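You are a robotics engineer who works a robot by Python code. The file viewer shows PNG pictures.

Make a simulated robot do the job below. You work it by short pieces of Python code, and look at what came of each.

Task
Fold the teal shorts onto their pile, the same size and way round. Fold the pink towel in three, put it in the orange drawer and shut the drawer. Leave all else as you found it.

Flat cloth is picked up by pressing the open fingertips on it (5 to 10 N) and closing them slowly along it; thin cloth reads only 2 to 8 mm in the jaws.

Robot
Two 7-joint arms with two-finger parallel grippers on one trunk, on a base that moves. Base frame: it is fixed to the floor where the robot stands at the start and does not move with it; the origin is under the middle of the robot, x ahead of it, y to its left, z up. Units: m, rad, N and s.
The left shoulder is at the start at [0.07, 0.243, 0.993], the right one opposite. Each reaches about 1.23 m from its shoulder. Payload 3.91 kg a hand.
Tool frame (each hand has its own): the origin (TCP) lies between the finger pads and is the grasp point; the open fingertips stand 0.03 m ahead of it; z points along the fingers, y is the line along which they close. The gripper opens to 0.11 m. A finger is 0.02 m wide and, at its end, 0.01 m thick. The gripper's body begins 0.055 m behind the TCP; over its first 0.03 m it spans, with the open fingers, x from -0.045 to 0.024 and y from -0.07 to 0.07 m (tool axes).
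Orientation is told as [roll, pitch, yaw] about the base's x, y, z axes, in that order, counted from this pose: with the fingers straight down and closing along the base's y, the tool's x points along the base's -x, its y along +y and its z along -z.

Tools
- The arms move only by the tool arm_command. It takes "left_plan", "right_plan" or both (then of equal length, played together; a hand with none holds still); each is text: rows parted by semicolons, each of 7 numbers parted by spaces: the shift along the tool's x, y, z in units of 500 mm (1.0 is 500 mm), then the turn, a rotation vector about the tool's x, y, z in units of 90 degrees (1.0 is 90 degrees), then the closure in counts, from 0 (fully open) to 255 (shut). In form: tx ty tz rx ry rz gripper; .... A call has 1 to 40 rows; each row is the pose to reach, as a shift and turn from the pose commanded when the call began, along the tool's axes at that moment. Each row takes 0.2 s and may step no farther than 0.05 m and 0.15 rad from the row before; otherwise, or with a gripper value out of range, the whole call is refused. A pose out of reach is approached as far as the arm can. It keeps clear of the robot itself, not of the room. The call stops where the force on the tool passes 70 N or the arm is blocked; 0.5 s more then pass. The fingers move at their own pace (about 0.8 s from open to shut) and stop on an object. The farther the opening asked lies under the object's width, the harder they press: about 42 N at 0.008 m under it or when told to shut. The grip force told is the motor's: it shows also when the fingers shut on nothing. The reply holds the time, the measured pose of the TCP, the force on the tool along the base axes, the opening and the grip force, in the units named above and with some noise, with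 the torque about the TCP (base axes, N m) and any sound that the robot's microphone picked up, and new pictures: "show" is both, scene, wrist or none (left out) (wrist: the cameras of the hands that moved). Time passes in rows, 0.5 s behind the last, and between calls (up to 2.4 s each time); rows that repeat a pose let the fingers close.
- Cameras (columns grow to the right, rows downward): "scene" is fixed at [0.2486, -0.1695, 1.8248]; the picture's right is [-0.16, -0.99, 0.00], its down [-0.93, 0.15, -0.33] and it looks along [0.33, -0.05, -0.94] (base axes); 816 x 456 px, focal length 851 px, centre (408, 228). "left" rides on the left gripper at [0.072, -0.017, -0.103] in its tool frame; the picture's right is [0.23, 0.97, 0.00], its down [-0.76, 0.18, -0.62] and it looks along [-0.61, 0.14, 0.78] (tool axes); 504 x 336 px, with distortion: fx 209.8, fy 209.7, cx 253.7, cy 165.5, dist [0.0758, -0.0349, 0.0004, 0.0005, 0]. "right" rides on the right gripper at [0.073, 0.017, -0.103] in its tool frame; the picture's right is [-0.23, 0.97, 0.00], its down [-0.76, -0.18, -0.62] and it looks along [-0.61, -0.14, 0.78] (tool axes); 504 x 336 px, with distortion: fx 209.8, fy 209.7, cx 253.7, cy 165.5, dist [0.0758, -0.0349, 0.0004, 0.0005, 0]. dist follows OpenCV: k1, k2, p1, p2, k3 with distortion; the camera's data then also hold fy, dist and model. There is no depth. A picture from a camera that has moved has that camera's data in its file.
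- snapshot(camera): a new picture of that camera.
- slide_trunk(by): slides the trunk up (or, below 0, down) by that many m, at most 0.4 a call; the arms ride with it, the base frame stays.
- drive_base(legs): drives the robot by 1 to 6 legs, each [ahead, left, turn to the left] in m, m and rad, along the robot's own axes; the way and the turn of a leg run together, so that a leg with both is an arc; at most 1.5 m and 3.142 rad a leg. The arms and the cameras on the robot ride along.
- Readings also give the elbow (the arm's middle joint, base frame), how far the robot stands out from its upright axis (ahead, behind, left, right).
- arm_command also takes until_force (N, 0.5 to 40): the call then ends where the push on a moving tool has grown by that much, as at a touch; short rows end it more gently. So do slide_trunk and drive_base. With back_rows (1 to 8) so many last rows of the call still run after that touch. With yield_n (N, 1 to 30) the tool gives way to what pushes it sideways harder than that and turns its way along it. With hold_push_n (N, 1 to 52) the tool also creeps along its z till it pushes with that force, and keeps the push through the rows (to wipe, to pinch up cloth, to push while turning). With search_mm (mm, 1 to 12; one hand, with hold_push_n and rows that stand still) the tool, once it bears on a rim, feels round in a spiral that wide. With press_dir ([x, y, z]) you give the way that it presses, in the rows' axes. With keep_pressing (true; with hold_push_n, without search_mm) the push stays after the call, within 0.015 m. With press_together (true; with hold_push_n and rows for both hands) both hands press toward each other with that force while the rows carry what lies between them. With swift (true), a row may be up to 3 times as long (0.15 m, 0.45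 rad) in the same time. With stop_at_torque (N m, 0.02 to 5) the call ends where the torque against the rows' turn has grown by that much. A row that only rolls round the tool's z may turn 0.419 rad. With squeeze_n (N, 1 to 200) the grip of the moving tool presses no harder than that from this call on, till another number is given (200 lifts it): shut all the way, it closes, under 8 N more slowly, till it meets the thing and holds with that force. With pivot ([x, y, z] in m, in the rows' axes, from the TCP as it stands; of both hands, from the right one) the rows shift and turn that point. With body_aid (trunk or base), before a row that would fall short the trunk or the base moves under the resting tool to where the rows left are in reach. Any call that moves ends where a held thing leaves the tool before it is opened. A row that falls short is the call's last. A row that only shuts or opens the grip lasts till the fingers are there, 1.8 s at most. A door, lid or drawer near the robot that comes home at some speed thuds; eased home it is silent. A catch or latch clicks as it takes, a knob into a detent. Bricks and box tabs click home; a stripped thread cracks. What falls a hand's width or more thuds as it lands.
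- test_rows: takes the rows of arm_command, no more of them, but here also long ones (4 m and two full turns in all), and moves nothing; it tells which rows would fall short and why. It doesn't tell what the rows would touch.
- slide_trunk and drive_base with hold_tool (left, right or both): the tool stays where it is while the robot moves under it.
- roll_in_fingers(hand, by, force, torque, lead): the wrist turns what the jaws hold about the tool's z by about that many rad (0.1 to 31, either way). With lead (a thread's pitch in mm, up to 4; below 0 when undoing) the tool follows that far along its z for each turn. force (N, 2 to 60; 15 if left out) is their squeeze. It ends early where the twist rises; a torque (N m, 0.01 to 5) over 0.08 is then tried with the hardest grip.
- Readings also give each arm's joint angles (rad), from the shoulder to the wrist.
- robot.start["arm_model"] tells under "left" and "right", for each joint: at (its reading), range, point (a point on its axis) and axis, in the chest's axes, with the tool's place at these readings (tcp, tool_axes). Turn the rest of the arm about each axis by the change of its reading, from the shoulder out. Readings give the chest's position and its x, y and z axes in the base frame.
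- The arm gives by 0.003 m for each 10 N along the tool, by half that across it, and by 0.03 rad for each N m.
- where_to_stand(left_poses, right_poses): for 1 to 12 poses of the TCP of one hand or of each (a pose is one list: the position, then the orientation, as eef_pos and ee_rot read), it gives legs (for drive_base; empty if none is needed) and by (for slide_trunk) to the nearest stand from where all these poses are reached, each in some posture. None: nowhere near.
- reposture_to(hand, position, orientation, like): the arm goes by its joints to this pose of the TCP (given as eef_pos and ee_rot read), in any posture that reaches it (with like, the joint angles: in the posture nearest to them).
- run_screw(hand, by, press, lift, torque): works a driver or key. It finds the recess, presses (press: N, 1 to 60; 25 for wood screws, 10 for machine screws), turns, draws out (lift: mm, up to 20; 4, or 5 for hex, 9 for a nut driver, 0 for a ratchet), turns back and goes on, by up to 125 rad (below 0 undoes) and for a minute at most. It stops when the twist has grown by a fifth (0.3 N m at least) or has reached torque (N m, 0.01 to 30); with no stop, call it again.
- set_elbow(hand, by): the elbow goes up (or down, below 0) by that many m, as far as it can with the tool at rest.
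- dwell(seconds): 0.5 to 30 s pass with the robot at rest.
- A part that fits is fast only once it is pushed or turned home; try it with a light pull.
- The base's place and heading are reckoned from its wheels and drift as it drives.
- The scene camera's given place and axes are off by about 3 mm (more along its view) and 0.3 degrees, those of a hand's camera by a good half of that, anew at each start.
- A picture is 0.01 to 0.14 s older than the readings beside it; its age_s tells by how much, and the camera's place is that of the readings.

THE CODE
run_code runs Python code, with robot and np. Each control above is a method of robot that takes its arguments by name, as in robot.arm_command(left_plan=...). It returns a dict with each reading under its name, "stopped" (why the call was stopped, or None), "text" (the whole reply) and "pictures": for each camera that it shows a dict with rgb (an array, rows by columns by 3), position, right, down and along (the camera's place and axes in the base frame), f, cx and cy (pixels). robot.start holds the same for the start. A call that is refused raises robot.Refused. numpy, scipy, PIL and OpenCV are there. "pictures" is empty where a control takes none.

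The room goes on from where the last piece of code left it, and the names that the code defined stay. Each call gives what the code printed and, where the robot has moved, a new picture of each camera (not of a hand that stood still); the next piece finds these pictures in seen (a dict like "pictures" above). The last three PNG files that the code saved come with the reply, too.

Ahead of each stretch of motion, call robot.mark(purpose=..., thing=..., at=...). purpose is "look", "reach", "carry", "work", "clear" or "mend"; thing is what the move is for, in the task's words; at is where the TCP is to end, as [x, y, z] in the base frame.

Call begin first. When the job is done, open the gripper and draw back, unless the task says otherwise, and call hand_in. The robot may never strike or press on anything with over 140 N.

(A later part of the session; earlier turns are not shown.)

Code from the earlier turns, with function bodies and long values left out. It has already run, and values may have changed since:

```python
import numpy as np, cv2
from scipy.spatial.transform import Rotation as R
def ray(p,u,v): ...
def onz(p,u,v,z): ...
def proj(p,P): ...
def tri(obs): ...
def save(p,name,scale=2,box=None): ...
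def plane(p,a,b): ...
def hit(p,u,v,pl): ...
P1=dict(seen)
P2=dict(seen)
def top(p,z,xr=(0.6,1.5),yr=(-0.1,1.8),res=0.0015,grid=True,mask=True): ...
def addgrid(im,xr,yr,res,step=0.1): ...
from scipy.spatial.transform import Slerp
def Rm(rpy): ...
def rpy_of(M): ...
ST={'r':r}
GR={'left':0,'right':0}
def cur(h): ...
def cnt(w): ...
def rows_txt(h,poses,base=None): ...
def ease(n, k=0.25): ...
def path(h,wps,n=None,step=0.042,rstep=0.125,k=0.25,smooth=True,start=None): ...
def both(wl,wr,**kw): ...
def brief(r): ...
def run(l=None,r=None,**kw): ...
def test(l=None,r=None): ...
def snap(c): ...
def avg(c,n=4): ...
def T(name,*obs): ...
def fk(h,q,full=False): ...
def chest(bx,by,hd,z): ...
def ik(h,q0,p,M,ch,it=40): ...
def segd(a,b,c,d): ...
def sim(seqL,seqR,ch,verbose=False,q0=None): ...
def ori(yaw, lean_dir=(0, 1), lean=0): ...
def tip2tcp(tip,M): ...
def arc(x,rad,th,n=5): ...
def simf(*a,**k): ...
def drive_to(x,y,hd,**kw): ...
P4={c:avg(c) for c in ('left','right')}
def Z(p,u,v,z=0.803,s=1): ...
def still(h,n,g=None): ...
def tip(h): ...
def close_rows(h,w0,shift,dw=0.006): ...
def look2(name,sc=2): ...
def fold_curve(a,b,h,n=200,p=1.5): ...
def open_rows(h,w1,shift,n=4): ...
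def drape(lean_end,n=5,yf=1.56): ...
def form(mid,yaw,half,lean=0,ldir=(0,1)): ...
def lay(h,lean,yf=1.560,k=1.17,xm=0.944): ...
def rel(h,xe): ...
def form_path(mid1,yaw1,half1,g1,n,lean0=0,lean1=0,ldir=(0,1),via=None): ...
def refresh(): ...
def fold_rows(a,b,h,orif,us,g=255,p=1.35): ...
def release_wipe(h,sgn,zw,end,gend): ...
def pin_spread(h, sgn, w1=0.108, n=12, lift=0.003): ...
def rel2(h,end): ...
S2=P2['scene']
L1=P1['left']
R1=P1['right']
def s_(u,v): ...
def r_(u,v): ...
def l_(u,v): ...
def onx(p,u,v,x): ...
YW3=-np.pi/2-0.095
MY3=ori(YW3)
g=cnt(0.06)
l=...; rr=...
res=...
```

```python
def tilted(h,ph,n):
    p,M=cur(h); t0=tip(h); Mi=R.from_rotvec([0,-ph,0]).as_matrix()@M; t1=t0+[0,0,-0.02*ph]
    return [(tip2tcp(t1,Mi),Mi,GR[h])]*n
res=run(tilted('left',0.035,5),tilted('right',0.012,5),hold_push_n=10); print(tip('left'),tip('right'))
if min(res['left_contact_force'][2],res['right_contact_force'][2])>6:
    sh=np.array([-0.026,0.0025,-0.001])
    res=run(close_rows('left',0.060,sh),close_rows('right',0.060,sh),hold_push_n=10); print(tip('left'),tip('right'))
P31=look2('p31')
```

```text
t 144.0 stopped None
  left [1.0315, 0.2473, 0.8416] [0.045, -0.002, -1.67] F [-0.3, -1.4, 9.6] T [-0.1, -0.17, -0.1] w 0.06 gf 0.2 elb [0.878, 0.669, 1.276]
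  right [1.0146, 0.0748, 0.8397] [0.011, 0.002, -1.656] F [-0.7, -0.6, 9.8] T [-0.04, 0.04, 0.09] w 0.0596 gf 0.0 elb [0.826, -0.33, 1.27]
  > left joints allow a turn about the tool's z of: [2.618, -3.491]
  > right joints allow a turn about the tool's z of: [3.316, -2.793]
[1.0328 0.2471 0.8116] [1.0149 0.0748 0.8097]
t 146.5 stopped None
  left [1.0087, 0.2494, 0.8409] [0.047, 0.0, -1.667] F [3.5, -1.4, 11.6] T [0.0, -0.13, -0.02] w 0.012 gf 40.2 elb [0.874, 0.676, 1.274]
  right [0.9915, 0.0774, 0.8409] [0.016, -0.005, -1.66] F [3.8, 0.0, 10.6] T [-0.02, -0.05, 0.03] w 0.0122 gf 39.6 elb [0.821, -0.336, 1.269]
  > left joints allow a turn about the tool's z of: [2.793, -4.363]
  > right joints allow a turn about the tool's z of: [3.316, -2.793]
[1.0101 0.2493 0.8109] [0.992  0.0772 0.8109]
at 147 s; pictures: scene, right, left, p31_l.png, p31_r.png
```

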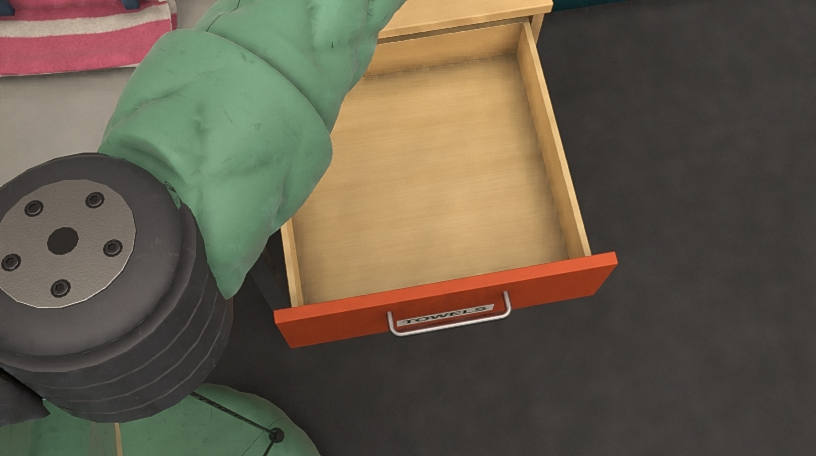

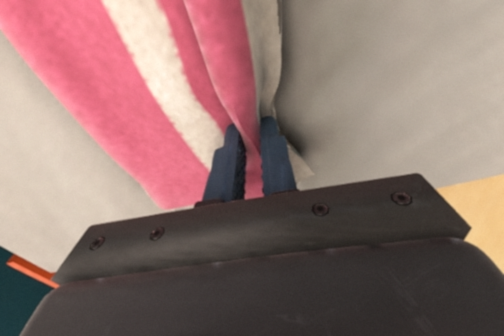

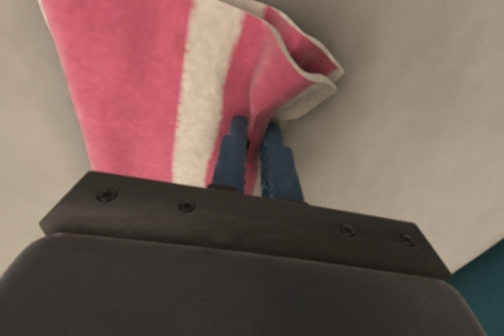

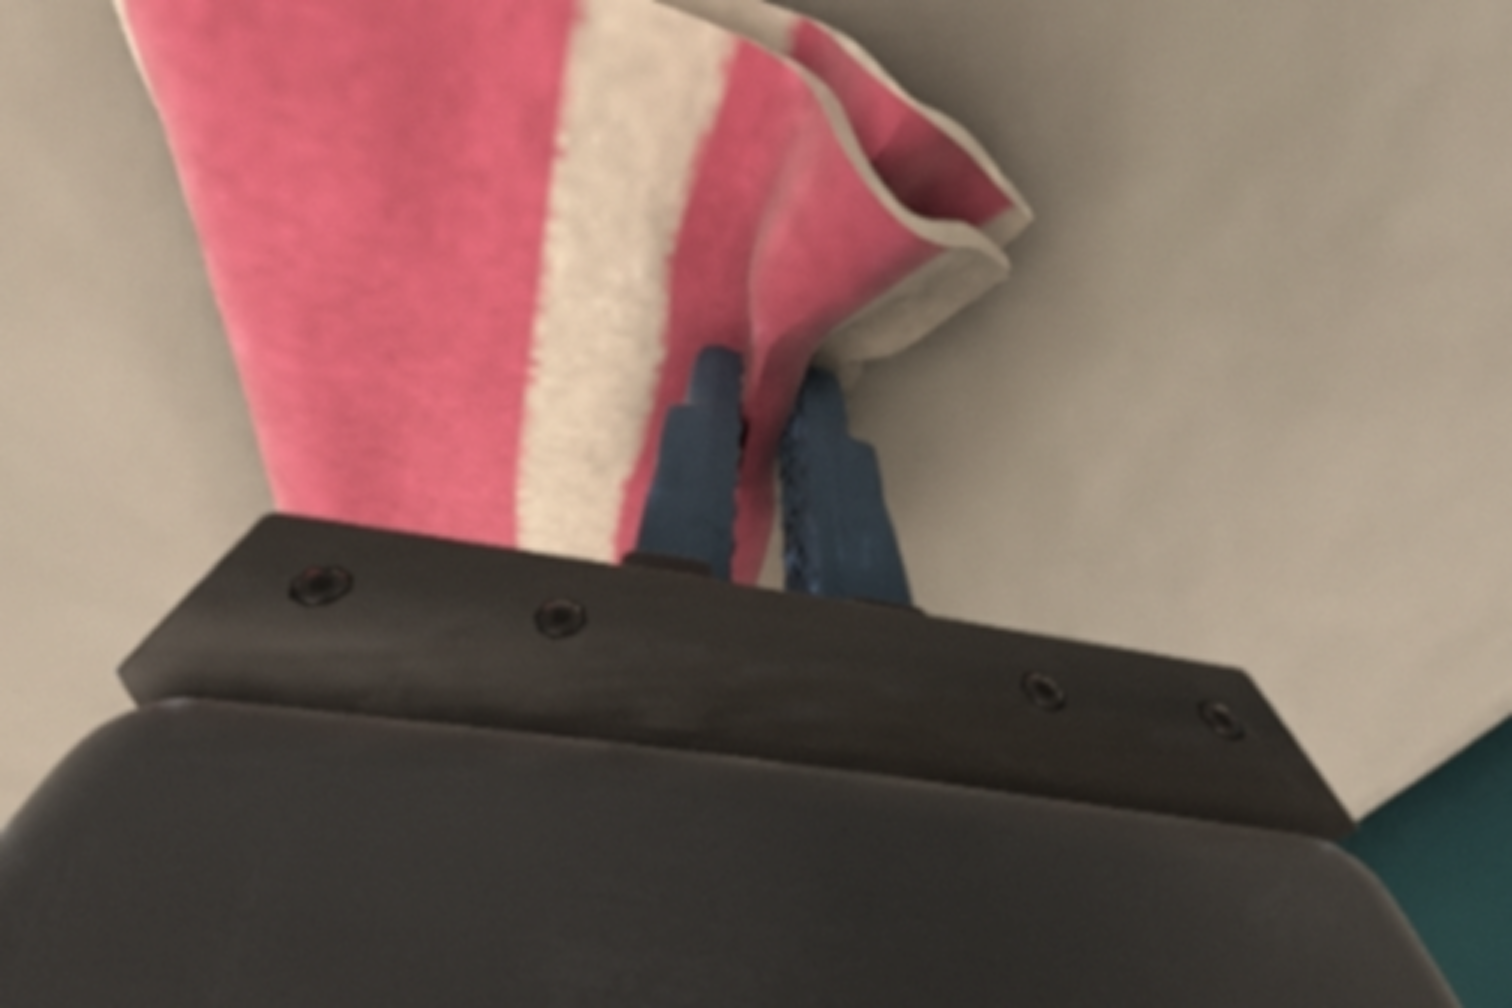

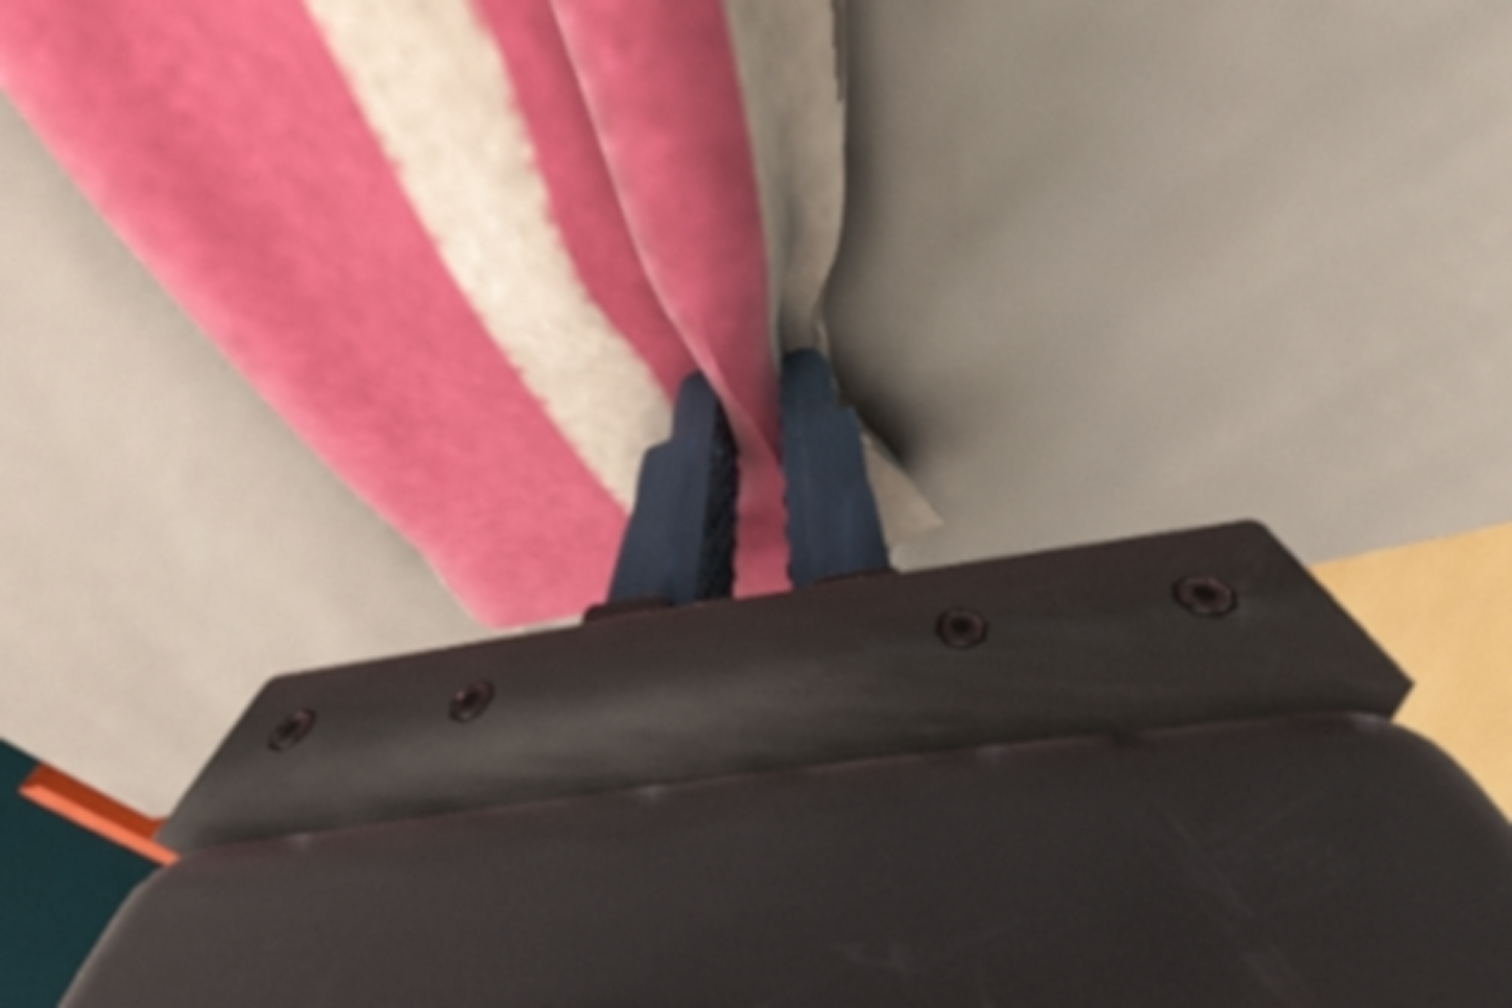

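```python
YW4=-np.pi/2-0.01; MY4=ori(YW4)
def two(midpts,yaws,half,n,g=255,leans=None,k=0.25):
    tl,tr=tip('left'),tip('right'); m0=(tl+tr)/2
    from scipy.interpolate import PchipInterpolator
    P=np.array([m0]+[np.array(m) for m in midpts]); s=np.r_[0,np.cumsum(np.linalg.norm(np.diff(P,axis=0),axis=1))]; s/=s[-1]
    d=tl-tr; a0=np.arctan2(d[1],d[0]); h0=np.linalg.norm(d[:2])/2
    Ml,Mr=cur('left')[1],cur('right')[1]; M1=ori(yaws)
    sl=Slerp([0,1],R.from_matrix([Ml,M1])); sr=Slerp([0,1],R.from_matrix([Mr,M1])); l=[];rr=[]
    f=PchipInterpolator(s,P)
    for u in np.clip(ease(n,k),0,1):
        a=a0+(yaws+np.pi-a0)*u; v=(h0+(half-h0)*u)*np.array([np.cos(a),np.sin(a),0])+[0,0,d[2]/2*(1-u)]; m=f(u)
        A_,B_=sl(u).as_matrix(),sr(u).as_matrix(); l.append((tip2tcp(m+v,A_),A_,g)); rr.append((tip2tcp(m-v,B_),B_,g))
    return l,rr
l,rr=two([(0.985,0.165,0.88),(0.93,0.165,0.96),(0.80,0.16,0.975)],YW4,0.087,14)
t=test(l,rr)
if 'every row is in reach' in t['text']:
    robot.mark(purpose="carry", thing="pink towel", at=[0.64,-0.19,1.005])
    res=run(l,rr); print(res['stands out'])
    if res['stopped'] is None and min(res['left_width'],res['right_width'])>0.008:
        P32=look2('p32')
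        res=drive_to(0.15,-0.22,0.0)
P33={c:avg(c,3) for c in ('left','right','scene')}
save(P33['scene'],'s33.png',2); save(P33['left'],'l33.png',3); save(P33['right'],'r33.png',3); print(tip('left'),tip('right'))
```

```text
every row is in reach
t 149.8 stopped None
  left [0.8006, 0.247, 1.002] [-0.011, -0.002, -1.585] F [0.1, -1.2, -0.5] T [-0.07, -0.03, -0.15] w 0.0113 gf 37.7 elb [0.8579, 0.72, 1.353]
  right [0.7979, 0.0723, 1.0016] [0.0, 0.003, -1.588] F [0.4, 1.4, -0.7] T [0.04, 0.04, -0.18] w 0.0122 gf 38.3 elb [0.77, -0.406, 1.343]
  > left joints allow a turn about the tool's z of: [3.142, -2.967]
  > right joints allow a turn about the tool's z of: [2.967, -3.142]
[0.64, 0.27, 0.6, 0.71]
t 154.0 stopped None
  left [0.6299, -0.1931, 1.0022] [-0.01, 0.0, -1.578] F [0.1, -1.8, -0.4] T [-0.03, -0.02, -0.17] w 0.0113 gf 37.8 elb [0.683, 0.283, 1.352]
  right [0.6275, -0.368, 1.0014] [-0.002, 0.004, -1.585] F [0.4, 1.3, -0.6] T [0.06, 0.03, -0.19] w 0.0122 gf 38.4 elb [0.605, -0.843, 1.342]
[0.1436, -0.2282, -0.005]
[ 0.6296 -0.1931  0.9722] [ 0.6274 -0.3679  0.9714]
at 155 s; pictures: scene, right, left, s33.png, l33.png, r33.png
```

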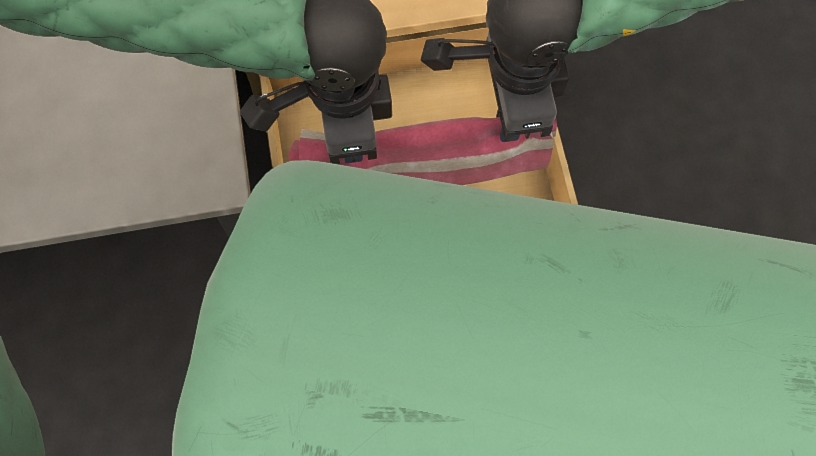

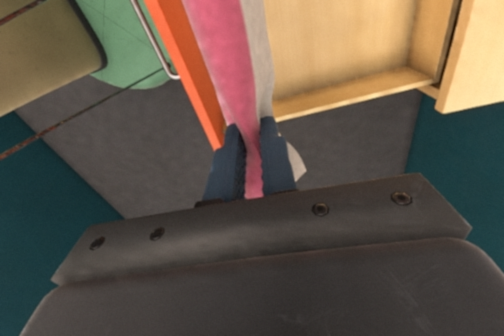

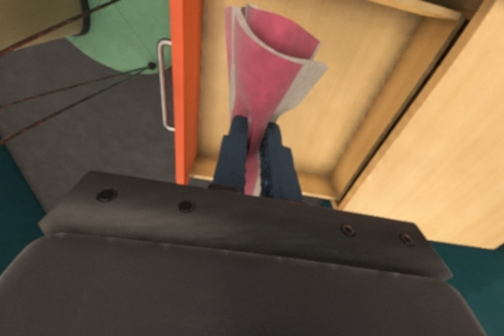

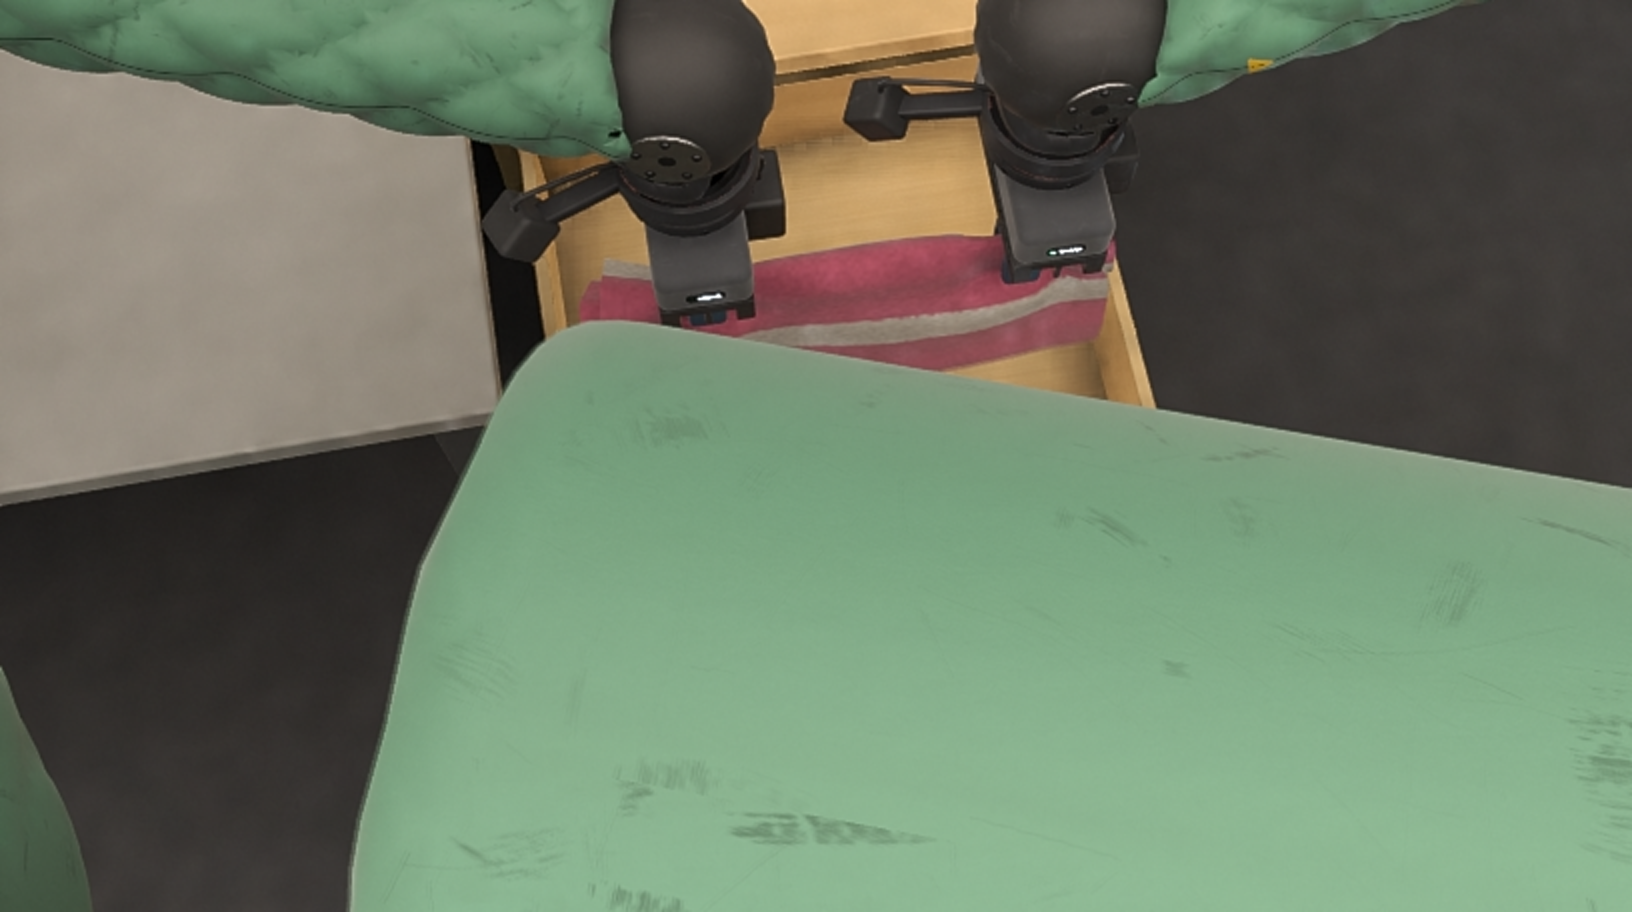

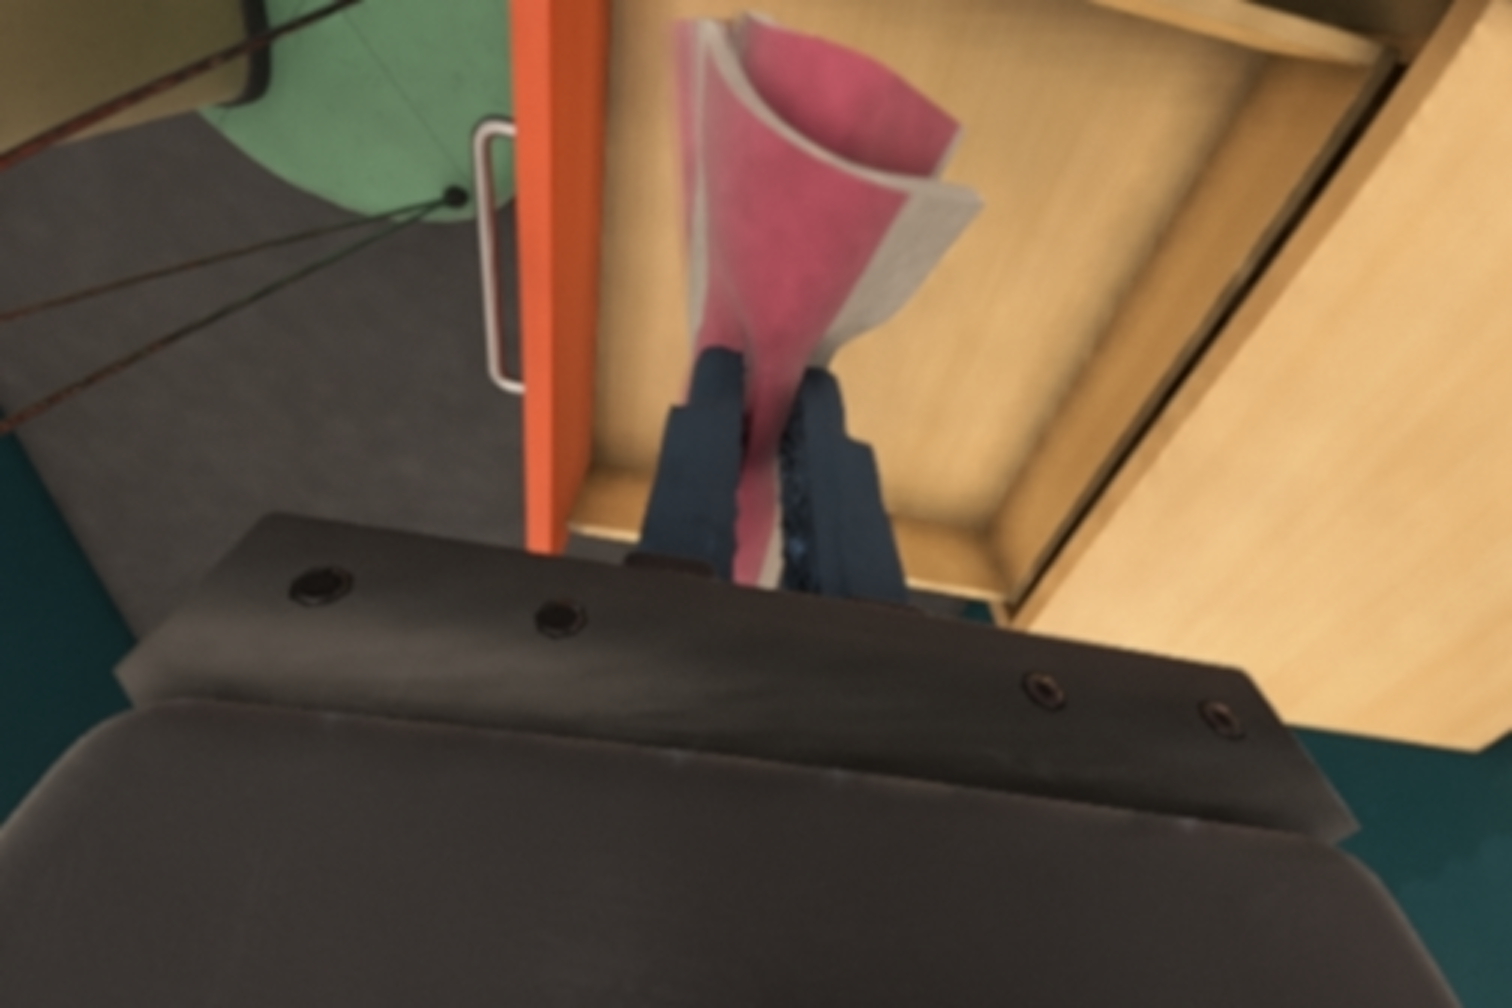

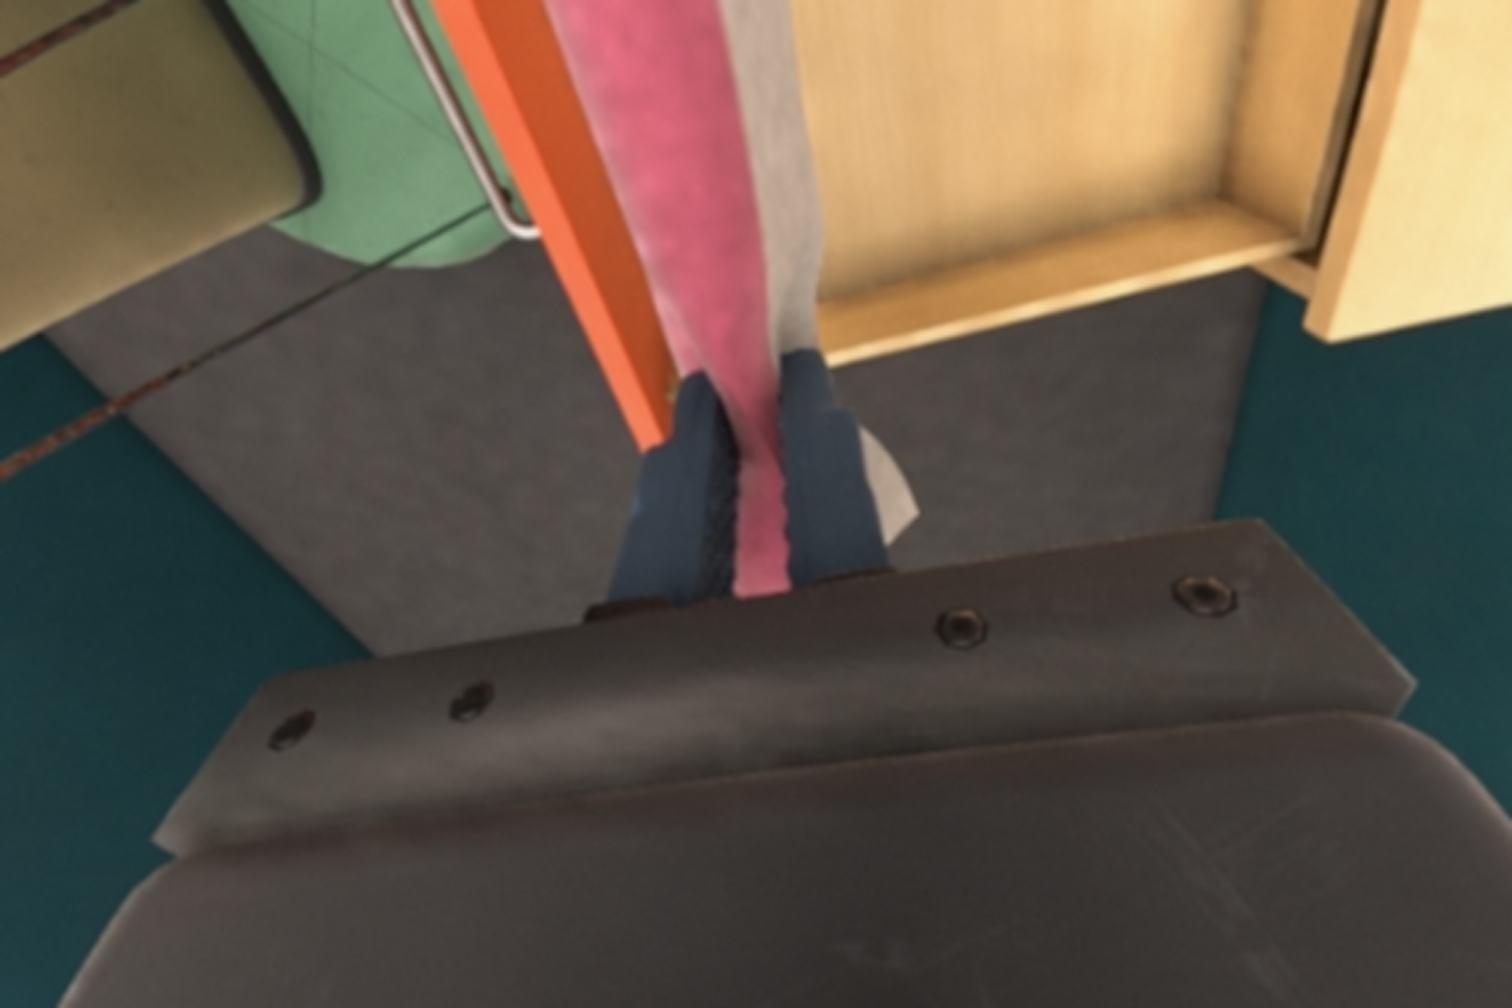

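```python
A,B=P33['left'],P33['right']
T('floor back right',(A,988,535),(B,1222,200))
T('rim back right',(A,1008,598),(B,1305,245))
T('handle right corner',(A,502,386),(B,520,234))
T('top front right low',(A,1003,625),(B,1306,330))
for z in (0.61,0.625,0.64):
    print(z,'floor',[Z(A,u,v,z,3)[:2].round(3).tolist() for u,v in [(590,468),(988,535),(1270,52),(606,5)]],Z(B,1222,200,z,3)[:2].round(3),Z(B,820,303,z,3)[:2].round(3),
      'scene',[onz(*s_(u,v),z)[:2].round(3).tolist() for u,v in [(168,272),(888,157)]])
for z in (0.71,0.72,0.73):
    print(z,'rim',[Z(A,u,v,z,3)[:2].round(3).tolist() for u,v in [(572,526),(1008,598),(1380,57),(1100,0)]],Z(B,1305,245,z,3)[:2].round(3),Z(B,835,358,z,3)[:2].round(3))
for z in (0.74,0.75):
    print(z,'front top',[Z(A,u,v,z,3)[:2].round(3).tolist() for u,v in [(511,0),(550,0),(528,550),(553,550)]],[Z(B,u,v,z,3)[:2].round(3).tolist() for u,v in [(433,0),(470,0),(645,448)]])
for z in (0.67,0.68,0.69): print(z,'handle',Z(A,482,128,z,3)[:2].round(3),Z(A,497,380,z,3)[:2].round(3),Z(B,400,0,z,3)[:2].round(3),Z(B,512,226,z,3)[:2].round(3))
```

```text
floor back right [ 0.9204 -0.482   0.6323] [[-0.7, -0.2], [1.3, -0.3]]
rim back right [ 0.9242 -0.4905  0.7087] [[0.3, 0.1], [-0.5, 0.1]]
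handle right corner [ 0.4832 -0.3661  0.7178] [[-0.6, 0.1], [0.5, -0.3]]
top front right low [ 0.9846 -0.588   0.6477] [[0.0, -0.0], [-0.0, 0.0]]
0.61 floor [[0.527, -0.507], [0.937, -0.499], [0.927, -0.086], [0.52, -0.152]] [ 0.931 -0.491] [ 0.643 -0.491] scene [[0.939, -0.068], [0.946, -0.463]]
0.625 floor [[0.53, -0.495], [0.928, -0.488], [0.918, -0.087], [0.523, -0.151]] [ 0.922 -0.485] [ 0.643 -0.485] scene [[0.931, -0.069], [0.937, -0.459]]
0.64 floor [[0.532, -0.483], [0.918, -0.476], [0.908, -0.088], [0.526, -0.15]] [ 0.914 -0.479] [ 0.643 -0.479] scene [[0.922, -0.07], [0.929, -0.455]]
0.71 rim [[0.534, -0.492], [0.922, -0.489], [0.919, -0.082], [0.771, -0.092]] [ 0.924 -0.49 ] [ 0.646 -0.491]
0.72 rim [[0.536, -0.483], [0.915, -0.48], [0.912, -0.083], [0.768, -0.093]] [ 0.917 -0.485] [ 0.646 -0.486]
0.73 rim [[0.538, -0.473], [0.907, -0.47], [0.904, -0.084], [0.764, -0.093]] [ 0.91 -0.48] [ 0.646 -0.481]
0.74 front top [[0.504, -0.151], [0.521, -0.147], [0.507, -0.497], [0.526, -0.493]] [[0.502, -0.264], [0.518, -0.268], [0.507, -0.51]]
0.75 front top [[0.507, -0.15], [0.523, -0.146], [0.51, -0.487], [0.529, -0.482]] [[0.506, -0.265], [0.522, -0.268], [0.511, -0.504]]
0.67 handle [ 0.464 -0.222] [ 0.465 -0.392] [ 0.457 -0.254] [ 0.459 -0.37 ]
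0.68 handle [ 0.467 -0.219] [ 0.468 -0.385] [ 0.462 -0.255] [ 0.463 -0.368]
0.69 handle [ 0.471 -0.217] [ 0.472 -0.379] [ 0.466 -0.256] [ 0.468 -0.366]
at 155 s; pictures: none, as the robot has not moved
```

```python
l,rr=two([(0.618,-0.286,0.80),(0.628,-0.287,0.745),(0.69,-0.287,0.695),(0.755,-0.287,0.655)],-np.pi/2,0.087,18)
t=test(l,rr)
bx,by,hd=ST['r']['robot x, y, heading']
print(simf([x[:2] for x in l[::5]]+[l[-1][:2]],[x[:2] for x in rr[::5]]+[rr[-1][:2]],chest(bx,by,hd,1.342),verbose=True))
if 'every row is in reach' in t['text']:
    robot.mark(purpose="carry", thing="pink towel", at=[float(x) for x in l[-1][0]])
    res=run(l,rr); print(tip('left'),tip('right')); P34=look2('p34')
```

```text
every row is in reach
[ 1.47  0.61 -1.85  2.31  1.29 -1.39  0.17] [0.68 0.29 1.28] [ 1.43  0.86 -1.82  2.39 -1.9   1.39  0.01] [ 0.59 -0.86  1.28] 0.17
[ 1.24  0.6  -1.83  2.23  1.08 -1.4   0.13] [0.66 0.29 1.18] [ 1.2   0.86 -1.8   2.31 -2.11  1.37 -0.03] [ 0.57 -0.86  1.2 ] 0.17
[ 1.    0.59 -1.78  2.03  0.9  -1.36  0.01] [0.61 0.28 1.08] [ 1.01  0.81 -1.79  2.11 -2.25  1.26 -0.12] [ 0.55 -0.84  1.13] 0.17
[ 0.94  0.53 -1.69  1.75  0.93 -1.28 -0.21] [0.61 0.25 1.05] [ 1.01  0.71 -1.78  1.82 -2.17  1.16 -0.29] [ 0.58 -0.79  1.11] 0.17
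[ 0.94  0.51 -1.68  1.7   0.94 -1.26 -0.24] [0.61 0.25 1.05] [ 1.    0.69 -1.77  1.76 -2.15  1.14 -0.33] [ 0.58 -0.79  1.1 ] 0.17
(0.0, 0.12, 0.17)
t 159.1 stopped None
  left [0.7548, -0.1995, 0.6856] [0.002, -0.002, -1.573] F [0.1, -0.2, -0.1] T [-0.04, 0.03, -0.18] w 0.0113 gf 37.1 elb [0.693, 0.204, 1.176]
  right [0.7554, -0.3733, 0.6851] [0.0, -0.002, -1.576] F [0.1, 0.7, -0.6] T [0.0, 0.02, -0.2] w 0.0122 gf 38.3 elb [0.641, -0.758, 1.182]
  > left joints allow a turn about the tool's z of: [2.967, -4.189]
  > right joints allow a turn about the tool's z of: [4.014, -2.967]
[ 0.7549 -0.1996  0.6556] [ 0.7554 -0.3734  0.6551]
at 159 s; pictures: scene, right, left, p34_l.png, p34_r.png
```

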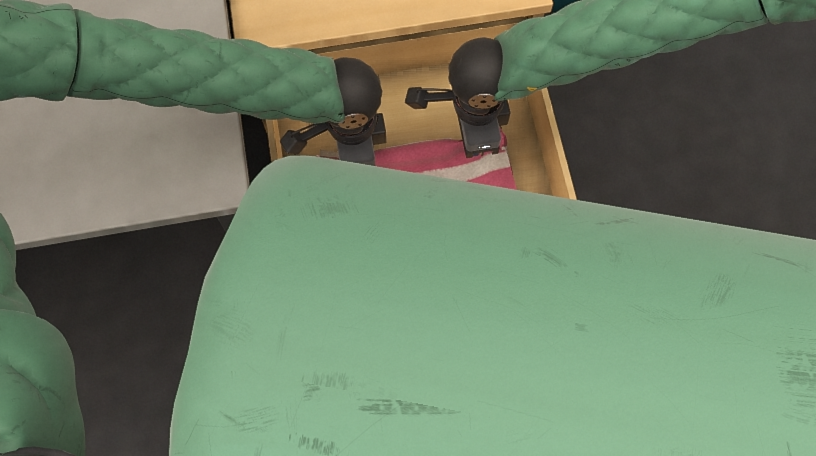

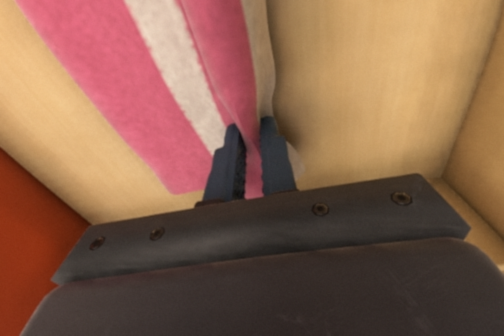

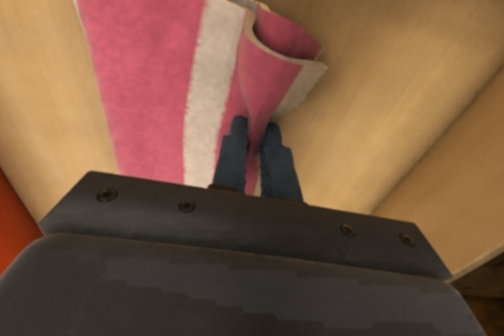

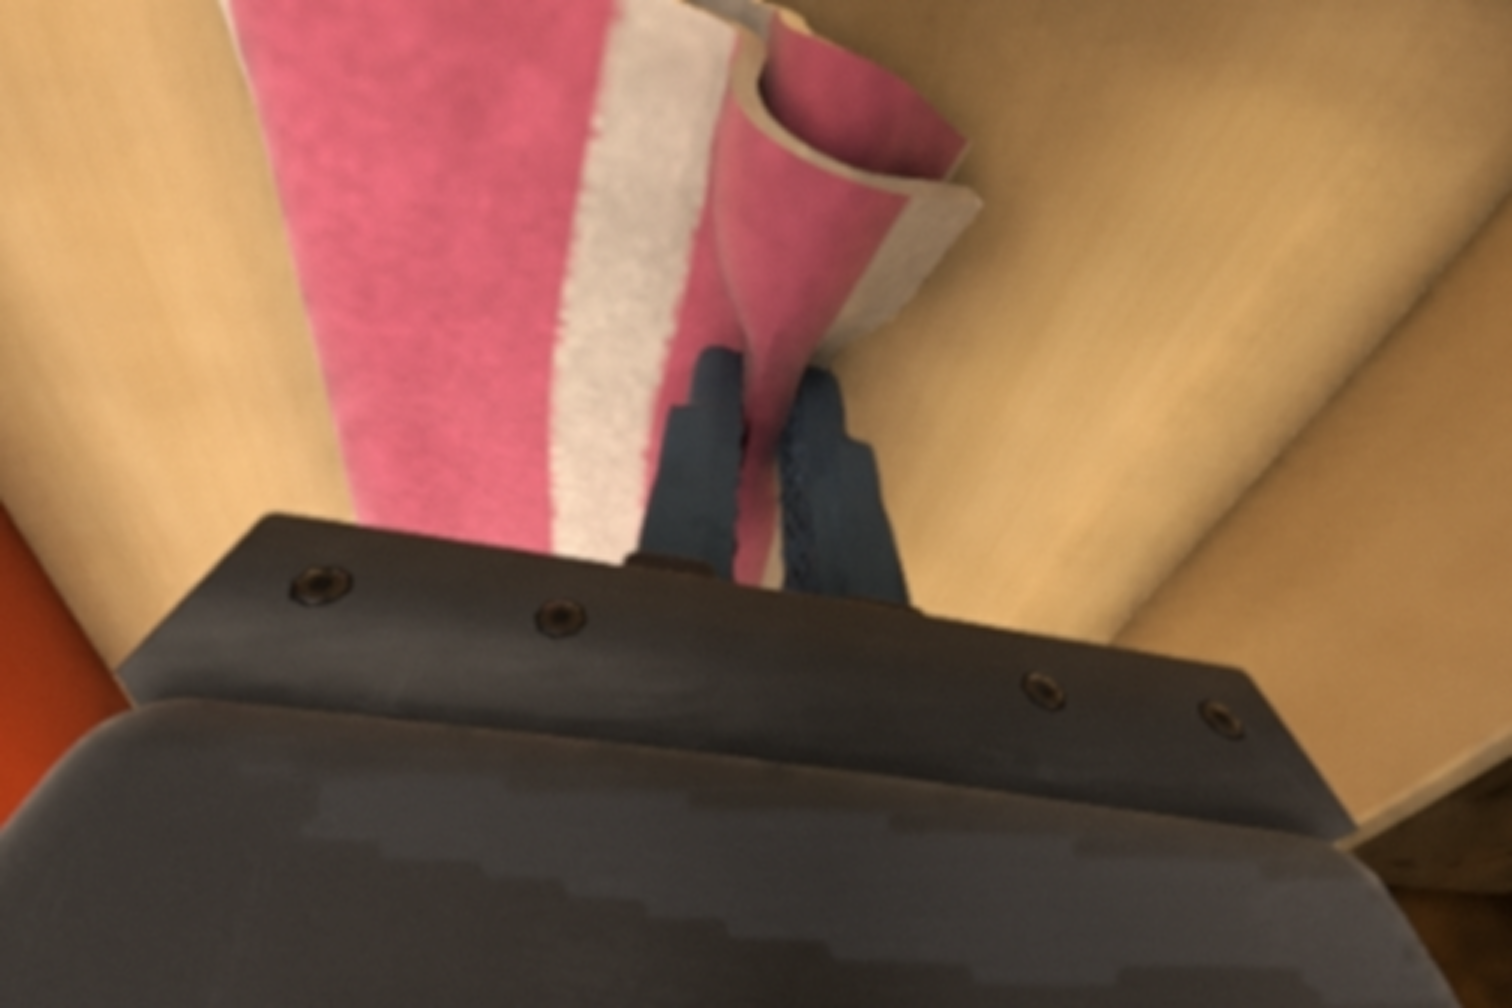

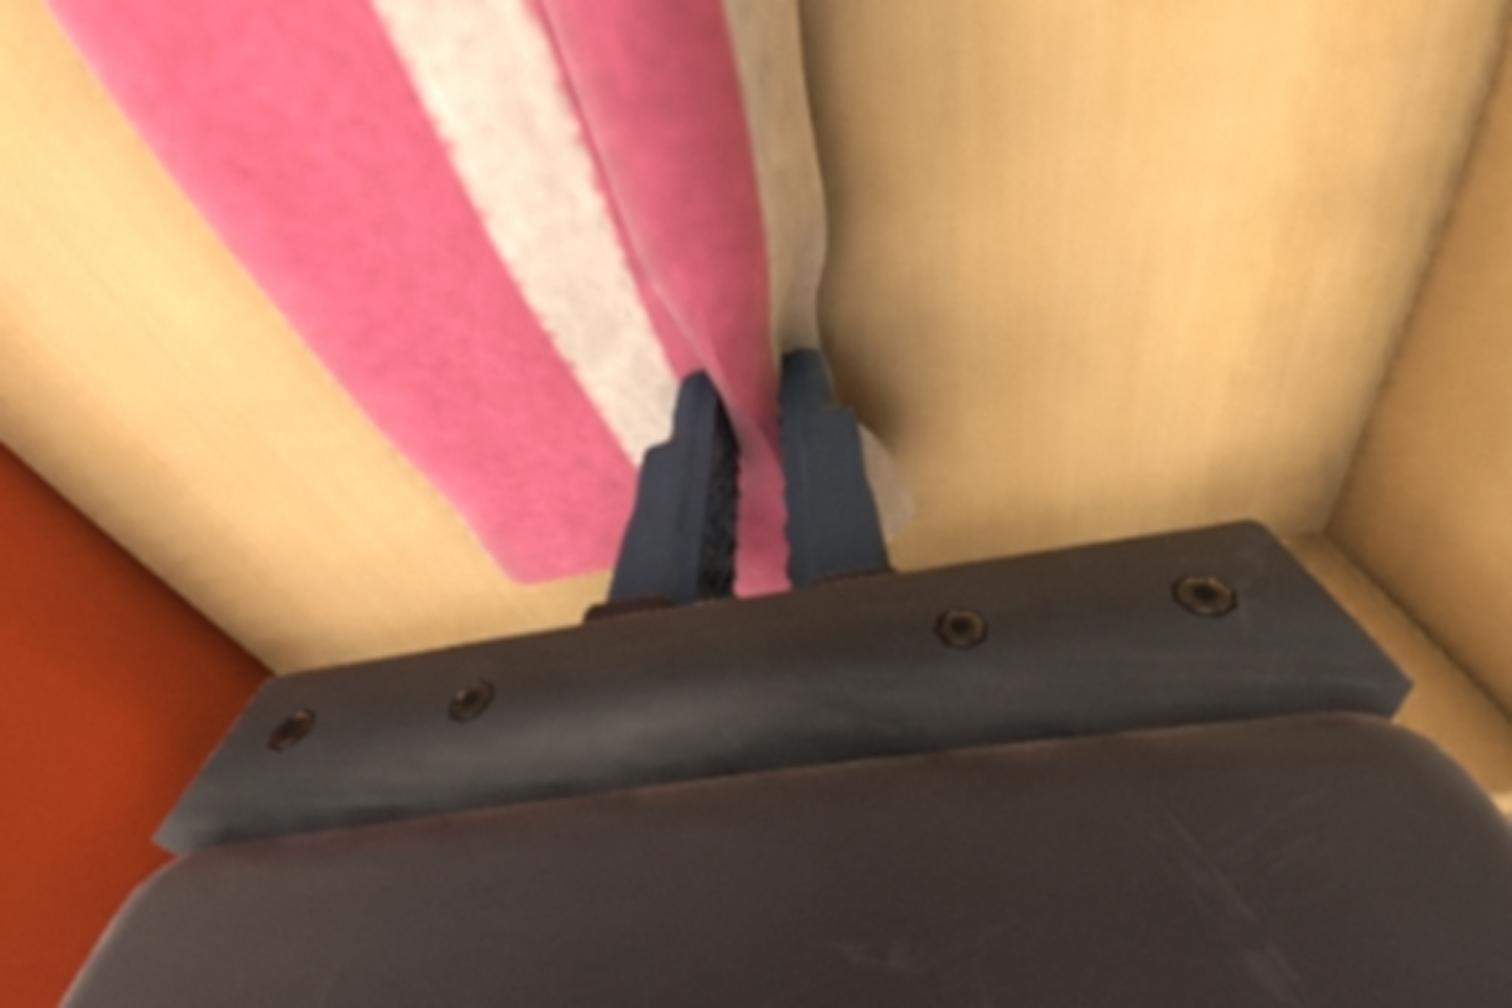

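```python
T('floor corner',(P34['right'],1325,530),(B,1222,200),(A,988,535))
def slide_rows(h,d,n,hold=0):
    p,M=cur(h); rows=[(p+np.array(d)*(i+1)/n,M,GR[h]) for i in range(n)]; return rows+[rows[-1]]*hold
robot.mark(purpose="carry", thing="pink towel", at=[0.775,-0.2,0.662])
res=run(slide_rows('left',(0.018,0,-0.004),5,4),slide_rows('right',(0.018,0,-0.004),5,4),hold_push_n=7); print(tip('left'),tip('right'))
P35=look2('p35')
```

```text
floor corner [ 0.9249 -0.4868  0.6231] [[2.4, 0.7], [0.8, 0.4], [-0.8, -0.8]]
t 161.2 stopped None
  left [0.7732, -0.1996, 0.6713] [-0.002, -0.003, -1.571] F [-0.2, 0.0, 6.2] T [-0.02, 0.19, -0.16] w 0.0113 gf 38.2 elb [0.692, 0.196, 1.167]
  right [0.7739, -0.3735, 0.6723] [0.0, 0.0, -1.572] F [0.1, 0.0, 6.1] T [-0.01, 0.13, -0.19] w 0.0122 gf 38.6 elb [0.645, -0.749, 1.1751]
  > left joints allow a turn about the tool's z of: [2.967, -4.189]
  > right joints allow a turn about the tool's z of: [3.491, -2.967]
[ 0.7731 -0.1997  0.6413] [ 0.7739 -0.3735  0.6423]
at 161 s; pictures: scene, right, left, p35_l.png, p35_r.png
```

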